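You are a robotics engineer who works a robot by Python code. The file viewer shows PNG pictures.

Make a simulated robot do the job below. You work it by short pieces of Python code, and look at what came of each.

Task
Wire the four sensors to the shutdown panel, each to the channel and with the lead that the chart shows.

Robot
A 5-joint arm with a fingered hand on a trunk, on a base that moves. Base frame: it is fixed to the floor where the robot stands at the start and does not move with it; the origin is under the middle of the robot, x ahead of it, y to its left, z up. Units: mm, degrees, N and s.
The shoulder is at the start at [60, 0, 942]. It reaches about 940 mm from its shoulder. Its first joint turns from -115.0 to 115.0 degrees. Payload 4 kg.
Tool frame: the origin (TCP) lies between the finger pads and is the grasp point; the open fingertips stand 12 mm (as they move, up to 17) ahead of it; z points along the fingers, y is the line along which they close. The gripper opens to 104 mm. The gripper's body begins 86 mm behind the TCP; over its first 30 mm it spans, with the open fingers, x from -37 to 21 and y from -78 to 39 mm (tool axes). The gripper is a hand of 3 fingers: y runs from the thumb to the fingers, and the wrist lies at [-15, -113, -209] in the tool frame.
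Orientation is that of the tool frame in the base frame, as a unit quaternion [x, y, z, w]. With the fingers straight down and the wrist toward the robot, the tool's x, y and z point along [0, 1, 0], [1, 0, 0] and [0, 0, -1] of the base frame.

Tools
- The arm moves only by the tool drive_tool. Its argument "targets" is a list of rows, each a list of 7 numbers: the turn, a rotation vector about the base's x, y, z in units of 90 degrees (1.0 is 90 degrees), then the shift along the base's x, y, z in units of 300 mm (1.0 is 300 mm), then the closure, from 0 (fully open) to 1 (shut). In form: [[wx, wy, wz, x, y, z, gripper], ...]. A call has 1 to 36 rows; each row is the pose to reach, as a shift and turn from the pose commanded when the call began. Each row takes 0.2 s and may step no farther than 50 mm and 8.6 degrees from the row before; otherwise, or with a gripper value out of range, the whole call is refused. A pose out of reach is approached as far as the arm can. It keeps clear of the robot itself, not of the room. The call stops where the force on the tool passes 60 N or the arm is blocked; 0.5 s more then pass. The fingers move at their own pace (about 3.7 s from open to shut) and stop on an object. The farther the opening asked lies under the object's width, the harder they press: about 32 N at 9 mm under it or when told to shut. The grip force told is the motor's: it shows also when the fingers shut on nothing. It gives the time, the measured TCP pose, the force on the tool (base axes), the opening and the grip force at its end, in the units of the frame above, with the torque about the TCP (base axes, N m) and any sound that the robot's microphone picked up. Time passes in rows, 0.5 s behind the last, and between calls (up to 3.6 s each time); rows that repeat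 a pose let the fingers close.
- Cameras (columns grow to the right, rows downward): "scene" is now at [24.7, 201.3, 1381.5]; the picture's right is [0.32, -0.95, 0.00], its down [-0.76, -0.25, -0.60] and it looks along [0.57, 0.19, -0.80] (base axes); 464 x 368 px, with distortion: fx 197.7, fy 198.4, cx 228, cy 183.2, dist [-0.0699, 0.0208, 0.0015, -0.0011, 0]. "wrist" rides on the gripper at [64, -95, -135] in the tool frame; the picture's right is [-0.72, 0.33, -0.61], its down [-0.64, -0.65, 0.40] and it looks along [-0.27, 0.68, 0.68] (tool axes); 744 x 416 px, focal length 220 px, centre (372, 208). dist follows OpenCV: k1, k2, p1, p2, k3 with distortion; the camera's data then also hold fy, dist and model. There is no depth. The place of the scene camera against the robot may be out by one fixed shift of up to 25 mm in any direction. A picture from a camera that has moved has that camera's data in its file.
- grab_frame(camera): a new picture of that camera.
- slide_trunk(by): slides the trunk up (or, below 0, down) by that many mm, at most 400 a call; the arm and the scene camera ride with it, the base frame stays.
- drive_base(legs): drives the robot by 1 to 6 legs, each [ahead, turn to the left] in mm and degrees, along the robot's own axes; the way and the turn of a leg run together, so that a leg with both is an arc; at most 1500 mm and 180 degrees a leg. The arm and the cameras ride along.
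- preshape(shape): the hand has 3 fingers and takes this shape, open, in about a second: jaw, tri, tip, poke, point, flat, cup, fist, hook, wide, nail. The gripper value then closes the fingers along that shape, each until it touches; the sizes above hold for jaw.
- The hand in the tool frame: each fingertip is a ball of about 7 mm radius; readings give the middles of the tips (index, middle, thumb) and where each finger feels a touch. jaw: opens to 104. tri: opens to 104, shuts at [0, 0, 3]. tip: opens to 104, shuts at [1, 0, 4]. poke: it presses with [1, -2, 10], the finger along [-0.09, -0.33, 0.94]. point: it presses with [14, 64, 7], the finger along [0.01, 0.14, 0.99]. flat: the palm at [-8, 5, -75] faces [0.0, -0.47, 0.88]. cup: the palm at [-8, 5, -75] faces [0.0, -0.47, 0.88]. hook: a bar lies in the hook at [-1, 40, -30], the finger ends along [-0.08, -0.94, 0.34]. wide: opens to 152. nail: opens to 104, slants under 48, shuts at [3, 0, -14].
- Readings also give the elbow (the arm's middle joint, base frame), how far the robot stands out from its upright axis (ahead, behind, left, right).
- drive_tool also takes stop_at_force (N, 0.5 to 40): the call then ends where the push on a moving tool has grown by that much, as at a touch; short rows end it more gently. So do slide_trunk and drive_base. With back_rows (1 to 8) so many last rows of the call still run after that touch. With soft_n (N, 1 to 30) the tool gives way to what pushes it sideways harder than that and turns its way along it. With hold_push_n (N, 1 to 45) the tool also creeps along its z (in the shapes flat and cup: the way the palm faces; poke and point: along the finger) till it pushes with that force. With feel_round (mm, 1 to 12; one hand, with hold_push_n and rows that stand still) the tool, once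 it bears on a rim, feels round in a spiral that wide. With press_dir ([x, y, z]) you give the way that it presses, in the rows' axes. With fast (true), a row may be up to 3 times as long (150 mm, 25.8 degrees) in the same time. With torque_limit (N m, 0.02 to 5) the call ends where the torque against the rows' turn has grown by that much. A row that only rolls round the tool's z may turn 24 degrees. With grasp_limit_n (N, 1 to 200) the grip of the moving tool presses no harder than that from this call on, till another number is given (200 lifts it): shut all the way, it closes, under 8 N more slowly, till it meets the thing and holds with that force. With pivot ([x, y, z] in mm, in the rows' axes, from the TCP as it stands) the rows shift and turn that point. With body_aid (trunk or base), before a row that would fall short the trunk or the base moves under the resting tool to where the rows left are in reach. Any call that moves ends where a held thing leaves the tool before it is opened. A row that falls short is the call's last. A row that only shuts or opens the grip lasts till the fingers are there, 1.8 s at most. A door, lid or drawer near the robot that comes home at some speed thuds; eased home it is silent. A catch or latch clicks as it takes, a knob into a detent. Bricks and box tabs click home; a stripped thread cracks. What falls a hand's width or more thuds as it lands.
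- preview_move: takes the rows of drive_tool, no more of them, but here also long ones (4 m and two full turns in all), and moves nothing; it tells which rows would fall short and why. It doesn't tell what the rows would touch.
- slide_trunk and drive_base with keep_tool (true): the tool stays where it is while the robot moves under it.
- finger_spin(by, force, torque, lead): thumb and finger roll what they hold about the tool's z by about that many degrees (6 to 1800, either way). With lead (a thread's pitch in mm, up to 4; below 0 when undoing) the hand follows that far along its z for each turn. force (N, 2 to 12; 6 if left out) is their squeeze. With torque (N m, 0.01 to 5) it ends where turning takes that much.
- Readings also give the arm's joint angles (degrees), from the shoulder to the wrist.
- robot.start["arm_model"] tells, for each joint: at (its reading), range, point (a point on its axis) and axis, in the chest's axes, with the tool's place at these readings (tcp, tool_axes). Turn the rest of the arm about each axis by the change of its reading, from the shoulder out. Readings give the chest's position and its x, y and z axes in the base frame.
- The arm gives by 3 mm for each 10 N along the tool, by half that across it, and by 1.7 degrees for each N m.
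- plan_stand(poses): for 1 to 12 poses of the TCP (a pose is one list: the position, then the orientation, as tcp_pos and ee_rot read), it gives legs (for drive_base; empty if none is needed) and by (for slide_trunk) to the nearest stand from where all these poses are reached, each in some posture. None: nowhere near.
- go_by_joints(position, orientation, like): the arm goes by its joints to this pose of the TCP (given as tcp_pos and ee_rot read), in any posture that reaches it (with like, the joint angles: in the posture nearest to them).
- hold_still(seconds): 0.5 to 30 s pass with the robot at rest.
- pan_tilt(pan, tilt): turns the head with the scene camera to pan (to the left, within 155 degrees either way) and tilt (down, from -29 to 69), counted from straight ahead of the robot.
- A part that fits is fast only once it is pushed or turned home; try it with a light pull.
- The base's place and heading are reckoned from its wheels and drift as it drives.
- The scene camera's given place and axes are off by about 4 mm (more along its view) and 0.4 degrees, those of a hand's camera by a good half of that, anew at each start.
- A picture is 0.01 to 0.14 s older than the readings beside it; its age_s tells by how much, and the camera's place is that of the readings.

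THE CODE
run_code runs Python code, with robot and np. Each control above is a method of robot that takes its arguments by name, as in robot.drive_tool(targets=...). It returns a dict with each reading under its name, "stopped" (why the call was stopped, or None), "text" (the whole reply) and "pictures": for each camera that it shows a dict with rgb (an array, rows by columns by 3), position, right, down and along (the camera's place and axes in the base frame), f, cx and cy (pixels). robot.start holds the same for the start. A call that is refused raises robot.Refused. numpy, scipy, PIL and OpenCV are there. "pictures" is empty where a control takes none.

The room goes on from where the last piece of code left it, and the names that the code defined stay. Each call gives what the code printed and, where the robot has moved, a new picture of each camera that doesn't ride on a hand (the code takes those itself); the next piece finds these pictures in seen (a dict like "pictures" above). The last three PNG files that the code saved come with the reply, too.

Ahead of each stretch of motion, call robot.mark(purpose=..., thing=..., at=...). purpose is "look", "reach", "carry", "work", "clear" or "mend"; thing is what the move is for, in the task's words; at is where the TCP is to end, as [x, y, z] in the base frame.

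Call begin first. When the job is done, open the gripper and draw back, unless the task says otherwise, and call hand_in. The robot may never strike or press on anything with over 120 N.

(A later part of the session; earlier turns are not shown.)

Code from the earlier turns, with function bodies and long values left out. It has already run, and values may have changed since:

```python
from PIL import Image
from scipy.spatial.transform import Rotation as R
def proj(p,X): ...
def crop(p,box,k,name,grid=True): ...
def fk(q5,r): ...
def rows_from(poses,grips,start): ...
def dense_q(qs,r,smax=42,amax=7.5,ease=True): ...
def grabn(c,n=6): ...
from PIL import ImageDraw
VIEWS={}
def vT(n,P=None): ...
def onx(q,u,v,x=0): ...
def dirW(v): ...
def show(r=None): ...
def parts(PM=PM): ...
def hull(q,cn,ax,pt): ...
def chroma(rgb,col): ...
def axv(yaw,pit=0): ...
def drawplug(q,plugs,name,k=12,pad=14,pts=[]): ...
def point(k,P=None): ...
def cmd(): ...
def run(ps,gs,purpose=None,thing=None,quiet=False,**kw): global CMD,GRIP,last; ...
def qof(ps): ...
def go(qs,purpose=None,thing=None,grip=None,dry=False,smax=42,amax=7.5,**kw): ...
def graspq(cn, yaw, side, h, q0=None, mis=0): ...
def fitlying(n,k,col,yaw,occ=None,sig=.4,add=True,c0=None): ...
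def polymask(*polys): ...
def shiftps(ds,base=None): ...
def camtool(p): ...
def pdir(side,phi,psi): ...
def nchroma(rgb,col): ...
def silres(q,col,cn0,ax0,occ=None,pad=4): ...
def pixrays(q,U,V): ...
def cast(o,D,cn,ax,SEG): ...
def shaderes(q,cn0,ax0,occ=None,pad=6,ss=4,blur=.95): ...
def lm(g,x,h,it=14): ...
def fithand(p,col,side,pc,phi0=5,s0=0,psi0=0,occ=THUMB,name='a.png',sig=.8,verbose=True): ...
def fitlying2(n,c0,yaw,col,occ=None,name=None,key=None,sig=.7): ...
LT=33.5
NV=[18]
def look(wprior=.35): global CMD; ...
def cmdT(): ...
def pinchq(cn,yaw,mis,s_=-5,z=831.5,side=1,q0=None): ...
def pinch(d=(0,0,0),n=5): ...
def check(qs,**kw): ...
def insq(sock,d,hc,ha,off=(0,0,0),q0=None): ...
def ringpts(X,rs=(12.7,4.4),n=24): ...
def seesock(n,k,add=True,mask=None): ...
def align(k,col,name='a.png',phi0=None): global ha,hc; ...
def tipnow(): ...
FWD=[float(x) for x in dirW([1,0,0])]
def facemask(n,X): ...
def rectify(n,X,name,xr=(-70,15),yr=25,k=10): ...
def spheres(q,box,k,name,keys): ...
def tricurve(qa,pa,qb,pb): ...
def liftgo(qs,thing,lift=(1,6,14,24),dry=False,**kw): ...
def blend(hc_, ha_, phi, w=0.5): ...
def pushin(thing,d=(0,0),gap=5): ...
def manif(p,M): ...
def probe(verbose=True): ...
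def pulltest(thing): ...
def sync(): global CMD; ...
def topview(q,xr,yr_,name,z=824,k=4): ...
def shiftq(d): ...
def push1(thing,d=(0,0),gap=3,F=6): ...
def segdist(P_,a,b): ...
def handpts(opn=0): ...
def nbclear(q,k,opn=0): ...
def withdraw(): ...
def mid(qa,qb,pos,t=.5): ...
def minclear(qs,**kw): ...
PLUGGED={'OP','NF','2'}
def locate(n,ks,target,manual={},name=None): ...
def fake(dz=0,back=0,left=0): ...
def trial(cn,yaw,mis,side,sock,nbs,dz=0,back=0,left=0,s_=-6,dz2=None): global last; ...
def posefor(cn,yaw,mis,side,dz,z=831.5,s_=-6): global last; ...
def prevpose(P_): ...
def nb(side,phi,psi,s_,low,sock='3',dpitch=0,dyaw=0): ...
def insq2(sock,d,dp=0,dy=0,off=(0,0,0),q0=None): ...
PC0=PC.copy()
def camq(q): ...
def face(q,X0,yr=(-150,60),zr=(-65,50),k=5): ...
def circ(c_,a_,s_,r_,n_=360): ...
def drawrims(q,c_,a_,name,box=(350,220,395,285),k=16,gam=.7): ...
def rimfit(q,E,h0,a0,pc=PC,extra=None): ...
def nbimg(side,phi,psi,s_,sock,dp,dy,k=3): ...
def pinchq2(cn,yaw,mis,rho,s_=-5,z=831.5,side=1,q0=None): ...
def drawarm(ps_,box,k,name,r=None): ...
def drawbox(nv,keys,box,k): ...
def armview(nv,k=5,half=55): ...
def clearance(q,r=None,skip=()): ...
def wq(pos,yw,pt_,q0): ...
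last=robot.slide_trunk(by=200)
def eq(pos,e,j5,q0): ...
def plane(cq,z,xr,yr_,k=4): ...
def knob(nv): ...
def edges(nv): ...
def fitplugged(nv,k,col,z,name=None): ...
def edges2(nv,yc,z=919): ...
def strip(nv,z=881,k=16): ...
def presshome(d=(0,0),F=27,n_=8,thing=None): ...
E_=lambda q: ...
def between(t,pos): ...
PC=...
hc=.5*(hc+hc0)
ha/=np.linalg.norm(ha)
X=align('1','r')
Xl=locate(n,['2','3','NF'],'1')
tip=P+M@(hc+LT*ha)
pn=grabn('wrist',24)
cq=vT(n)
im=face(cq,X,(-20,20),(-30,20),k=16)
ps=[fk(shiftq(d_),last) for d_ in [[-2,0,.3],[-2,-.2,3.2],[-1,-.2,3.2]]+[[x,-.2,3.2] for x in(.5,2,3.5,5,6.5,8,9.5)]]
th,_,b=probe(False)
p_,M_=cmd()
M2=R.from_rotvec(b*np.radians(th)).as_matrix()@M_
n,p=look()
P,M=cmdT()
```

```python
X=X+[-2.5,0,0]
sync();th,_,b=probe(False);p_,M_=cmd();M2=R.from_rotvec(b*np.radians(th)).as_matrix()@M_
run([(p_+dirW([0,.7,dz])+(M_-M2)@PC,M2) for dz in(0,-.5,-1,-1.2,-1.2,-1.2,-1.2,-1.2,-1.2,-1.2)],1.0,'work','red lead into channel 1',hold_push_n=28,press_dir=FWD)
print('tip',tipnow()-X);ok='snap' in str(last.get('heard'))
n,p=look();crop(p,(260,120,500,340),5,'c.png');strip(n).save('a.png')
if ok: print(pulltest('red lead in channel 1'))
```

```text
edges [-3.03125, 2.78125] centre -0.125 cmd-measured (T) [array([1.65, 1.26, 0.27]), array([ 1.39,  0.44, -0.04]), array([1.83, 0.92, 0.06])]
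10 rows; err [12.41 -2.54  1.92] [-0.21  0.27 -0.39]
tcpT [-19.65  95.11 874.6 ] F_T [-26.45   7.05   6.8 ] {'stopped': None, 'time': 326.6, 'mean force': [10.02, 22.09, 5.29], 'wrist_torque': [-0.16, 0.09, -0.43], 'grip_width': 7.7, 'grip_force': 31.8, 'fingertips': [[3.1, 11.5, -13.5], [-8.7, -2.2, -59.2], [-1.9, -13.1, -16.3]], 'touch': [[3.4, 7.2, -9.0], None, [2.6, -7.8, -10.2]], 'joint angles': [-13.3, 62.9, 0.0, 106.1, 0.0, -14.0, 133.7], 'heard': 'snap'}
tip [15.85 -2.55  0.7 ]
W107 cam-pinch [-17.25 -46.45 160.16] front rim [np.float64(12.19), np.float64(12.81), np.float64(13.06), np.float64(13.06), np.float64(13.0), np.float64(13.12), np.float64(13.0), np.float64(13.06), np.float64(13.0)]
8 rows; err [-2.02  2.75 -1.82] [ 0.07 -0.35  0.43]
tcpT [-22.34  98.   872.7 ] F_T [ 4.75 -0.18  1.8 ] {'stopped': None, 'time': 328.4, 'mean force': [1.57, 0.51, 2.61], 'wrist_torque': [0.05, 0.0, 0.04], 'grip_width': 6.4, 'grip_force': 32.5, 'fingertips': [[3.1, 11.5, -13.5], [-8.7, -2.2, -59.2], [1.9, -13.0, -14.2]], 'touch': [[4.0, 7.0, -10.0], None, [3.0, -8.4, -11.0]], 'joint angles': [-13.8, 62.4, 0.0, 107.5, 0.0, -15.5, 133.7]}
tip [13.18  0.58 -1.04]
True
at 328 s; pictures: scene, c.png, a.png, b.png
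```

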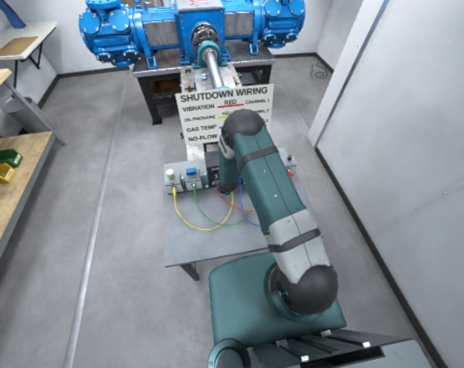

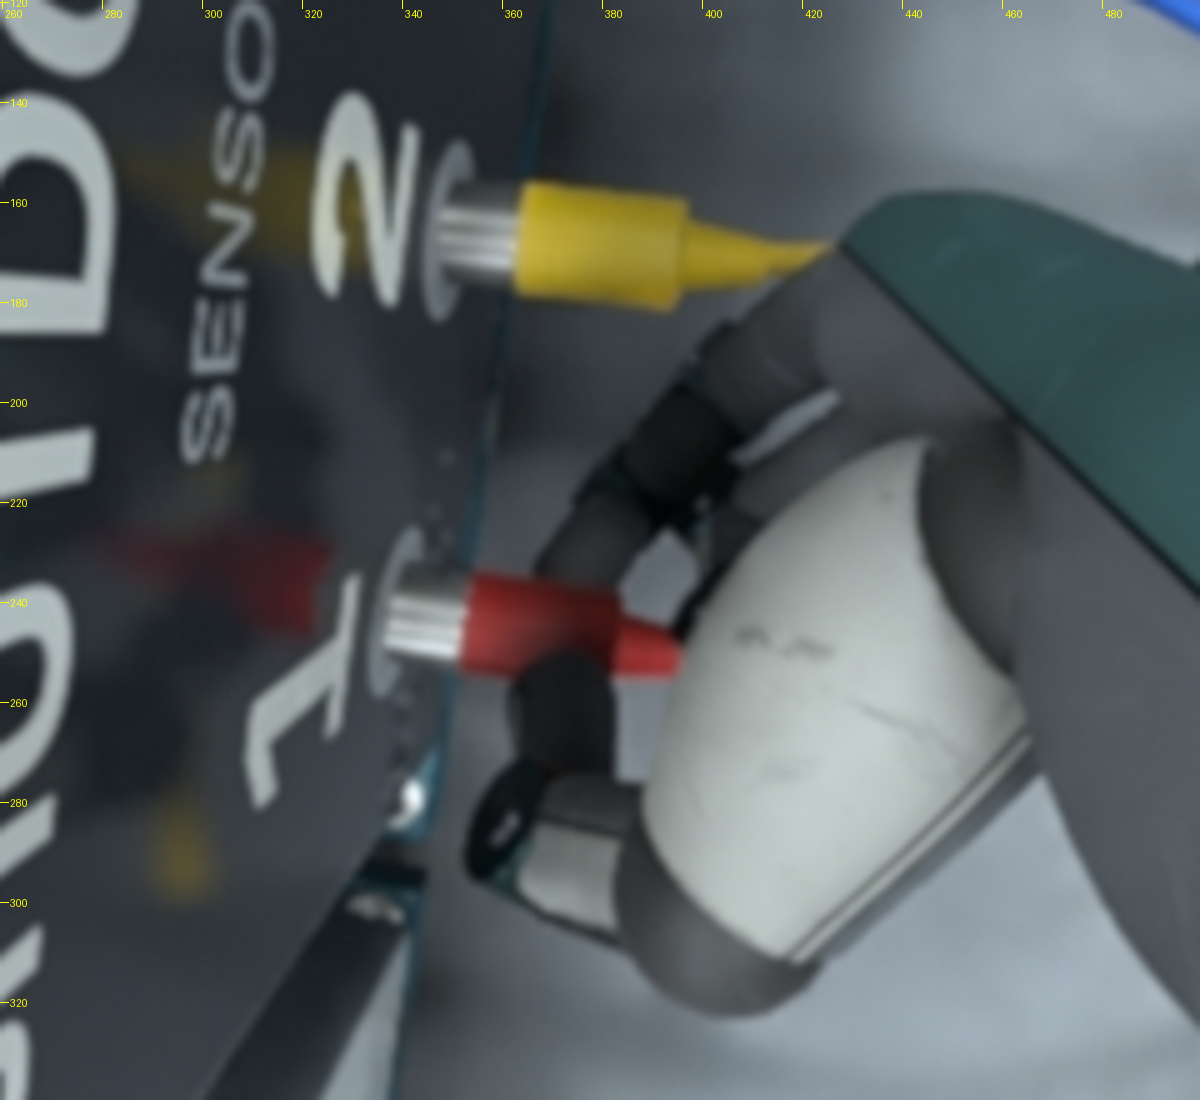

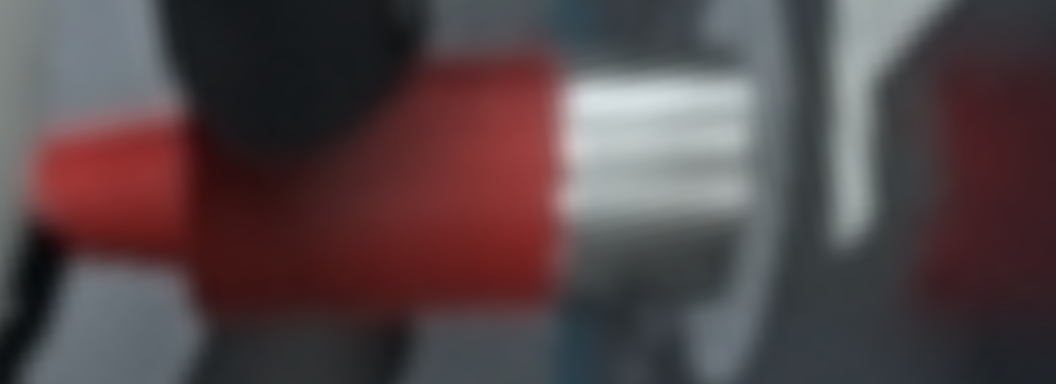

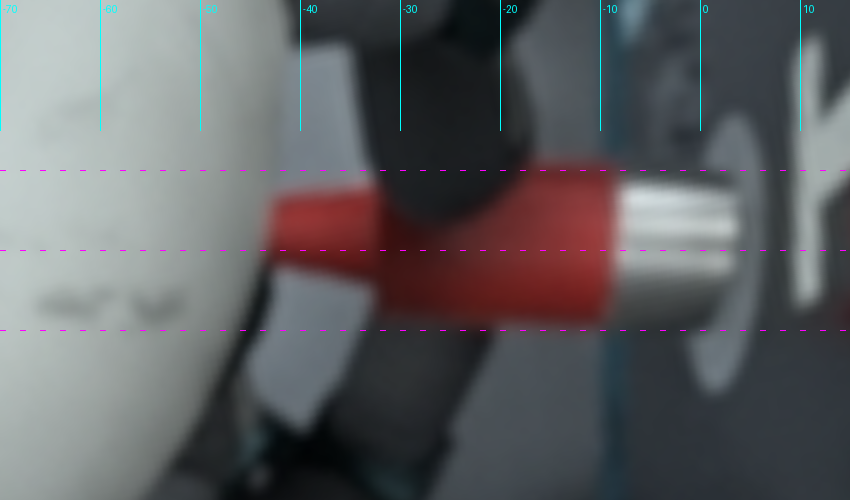

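```python
PLUGGED.add('1');PC=PC0.copy()
run(shiftps([[.7,0,.8]]),0.76,'clear','red lead in channel 1')
sync()
q1=shiftq([-13,-2,4]);q2=shiftq([-30,-6,29]);q3=shiftq([-55,-12,68])
qf=eq(np.array([-170,30,1090.]),-66,112,q3)
print([nbclear(x,'2',8) for x in(q1,q2)],[nbclear(x,'1',8) for x in(q1,q2)],np.round(qf),np.round(proj(camq(qf),np.array([point(k) for k in('OP','NF','1','4','GT','VIB')]))).tolist())
qq=dense_q([qof(cmd()),q1,q2,q3,qf],last,36)
ps=[fk(q1,last)]+[fk(x,last) for x in qq];gs=[.76]*4+list(np.linspace(.6,0.,len(ps)-4))
pv=robot.preview_move(targets=rows_from(ps,gs,cmd()));print(pv['text'][:60],[clearance(x)[0][0] for x in qq])
if 'would fall short' not in pv:
    run(ps,gs,'clear','red lead in channel 1')
    n,p=look();crop(p,(0,0,744,416),2,'b.png');ps_=grabn('scene',6);crop(ps_,(140,70,340,280),5,'a.png')
```

```text
1 rows; err [-2.14  0.32 -0.49] [0.04 0.04 0.04]
tcpT [-24.1   98.12 873.4 ] F_T [1.51 1.05 0.6 ] {'stopped': None, 'time': 329.2, 'wrist_torque': [0.06, 0.04, 0.03], 'grip_width': 25.9, 'grip_force': 0.1, 'fingertips': [[1.7, 21.1, -13.9], [-9.5, -4.2, -50.8], [1.0, -21.1, -14.1]], 'joint angles': [-13.8, 62.3, 0.0, 107.8, 0.0, -15.5, 133.7]}
edges [-2.96875, 2.84375] centre -0.0625 cmd-measured (T) [array([-0.26, -0.63,  0.39]), array([-0.26, -1.  ,  0.33]), array([ 0.27, -1.13,  0.29])]
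[['19.9 idip0.75', '10.5 ipip0.5', '-5.6 ipip1.0'], ['31.0 itip1.0', '22.2 idip0.5', '1.4 idip1.0']] [['6.5 itip0.0', '3.7 itip0.0', '6.1 itip0.0'], ['24.6 itip0.0', '17.1 itip0.0', '12.9 itip0.0']] [ -8.  15. 146.  -5. 112.] [[232.0, 333.0], [256.0, 281.0], [283.0, 221.0], [323.0, 132.0], [350.0, 72.0], [373.0, 22.0]]
every row is in reach
fingertips at the last pose, as now be [37.6, 55.1, 73.8, 86.5, 102.4, 121.2, 144.5, 169.1, 179.1]
10 rows; err [-0.54 -0.52  0.51] [ 0.09  0.04 -0.1 ]
tcpT [-166.79   38.04 1080.3 ] F_T [ 0.02 -0.1  -1.1 ] {'stopped': None, 'time': 331.7, 'wrist_torque': [0.01, 0.0, 0.02], 'grip_width': 92.6, 'grip_force': 0.1, 'fingertips': [[-1.0, 58.6, 2.7], [-8.8, -3.6, -47.6], [-0.2, -59.2, 1.5]], 'joint angles': [-7.8, 15.1, 0.0, 146.1, 0.0, -5.2, 112.0]}
at 333 s; pictures: scene, b.png, a.png
```

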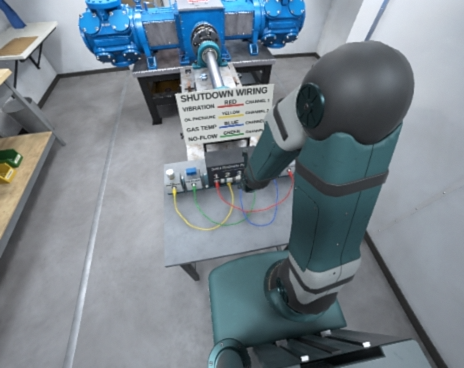

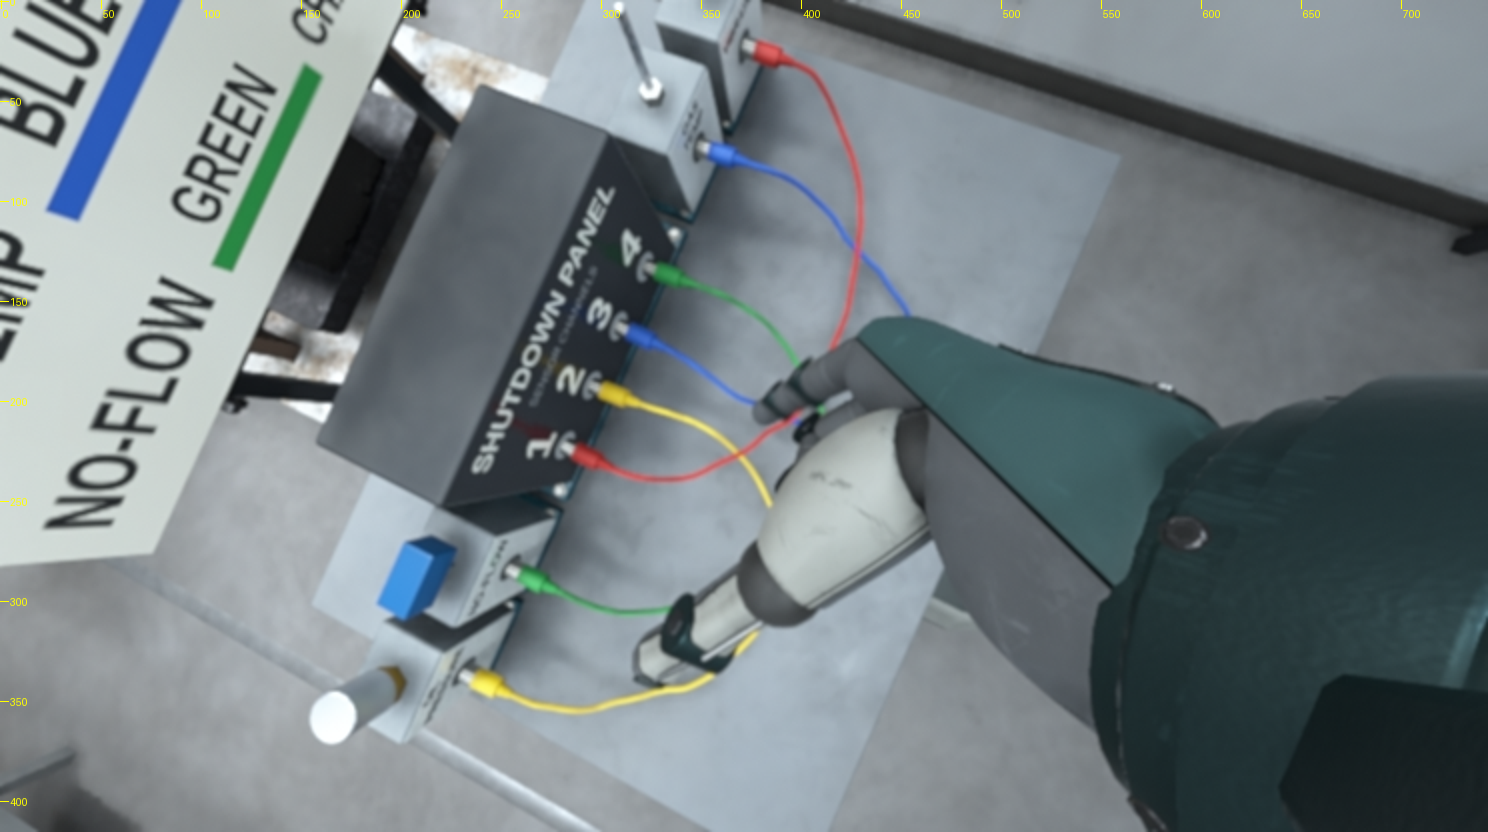

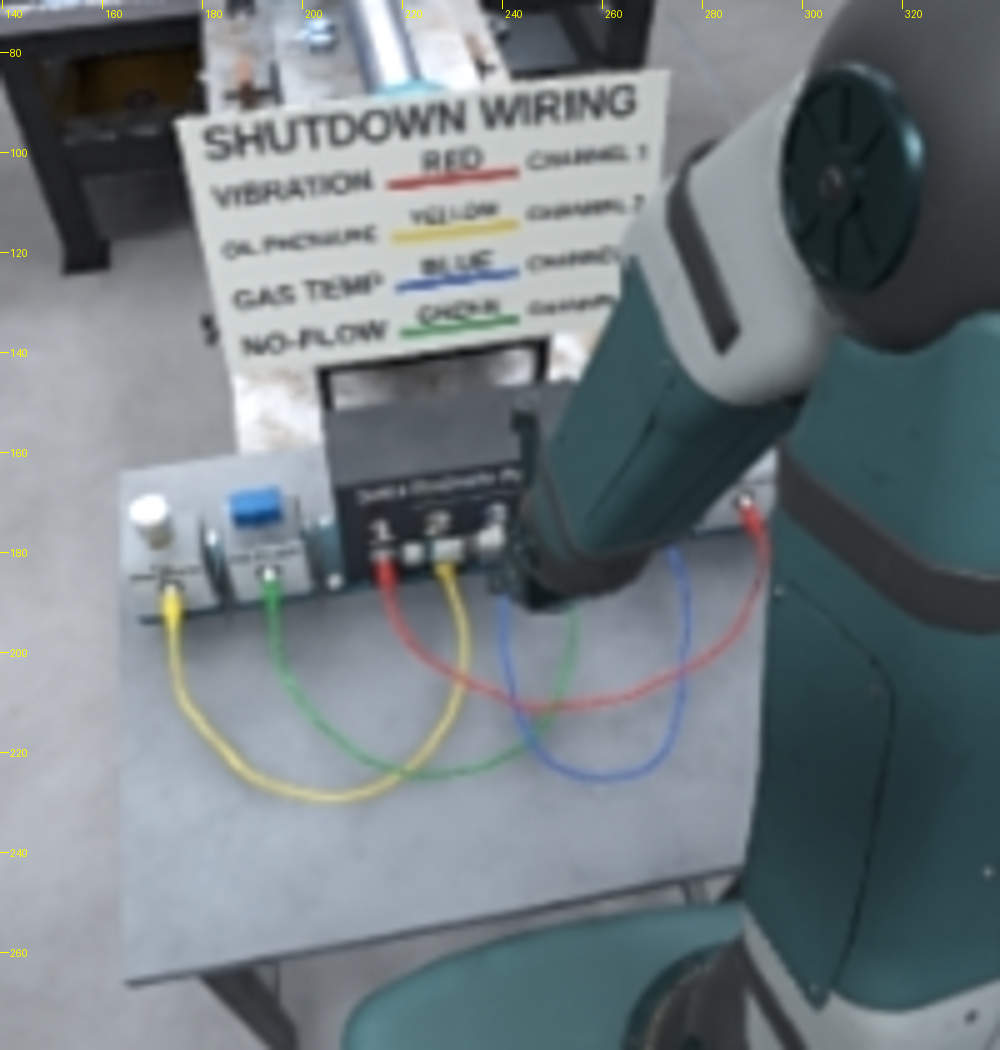

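```python
pn=grabn('wrist',16);VIEWS[n]['p']['rgb']=pn['rgb'];o=Image.new('RGB',(1200,4*320))
for i,k in enumerate(('VIB','1','OP','2','GT','3','NF','4')):
    rectify(n,point(k)+[0,1.5,0],'c.png',xr=(-60,15),yr=20,k=8);im=Image.open('c.png');ImageDraw.Draw(im).text((5,300),k,fill='yellow');o.paste(im,(i%2*600,i//2*320))
o.save('c.png')
```

```text
at 335 s; pictures: c.png
```

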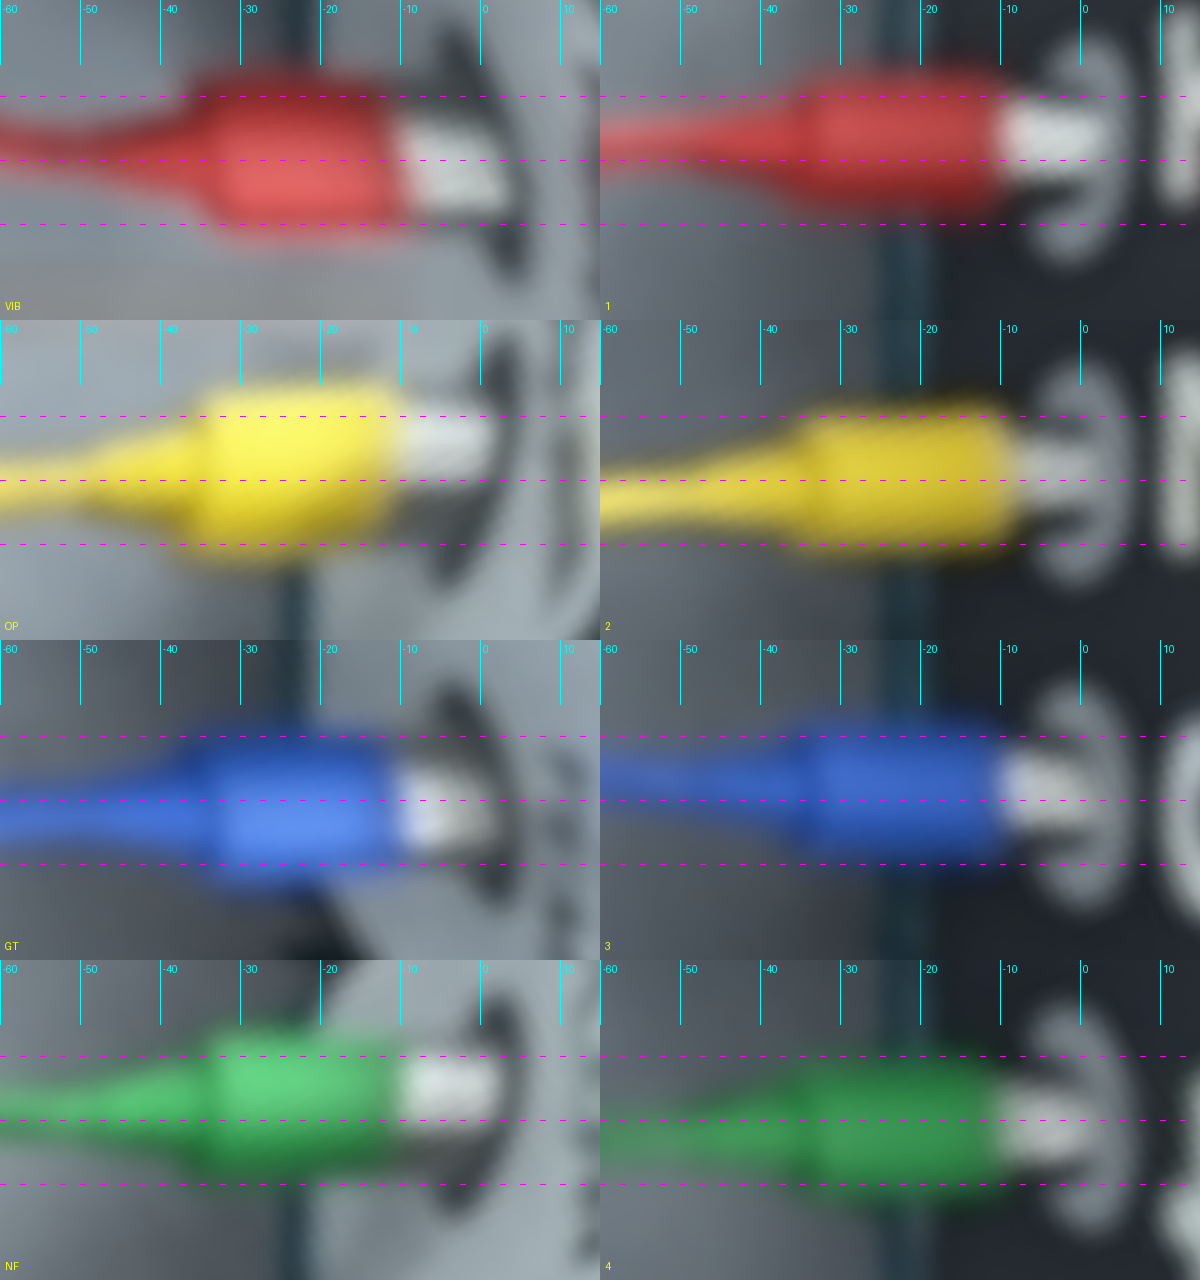

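Request:
hand_in()

```text
Handed in.
```

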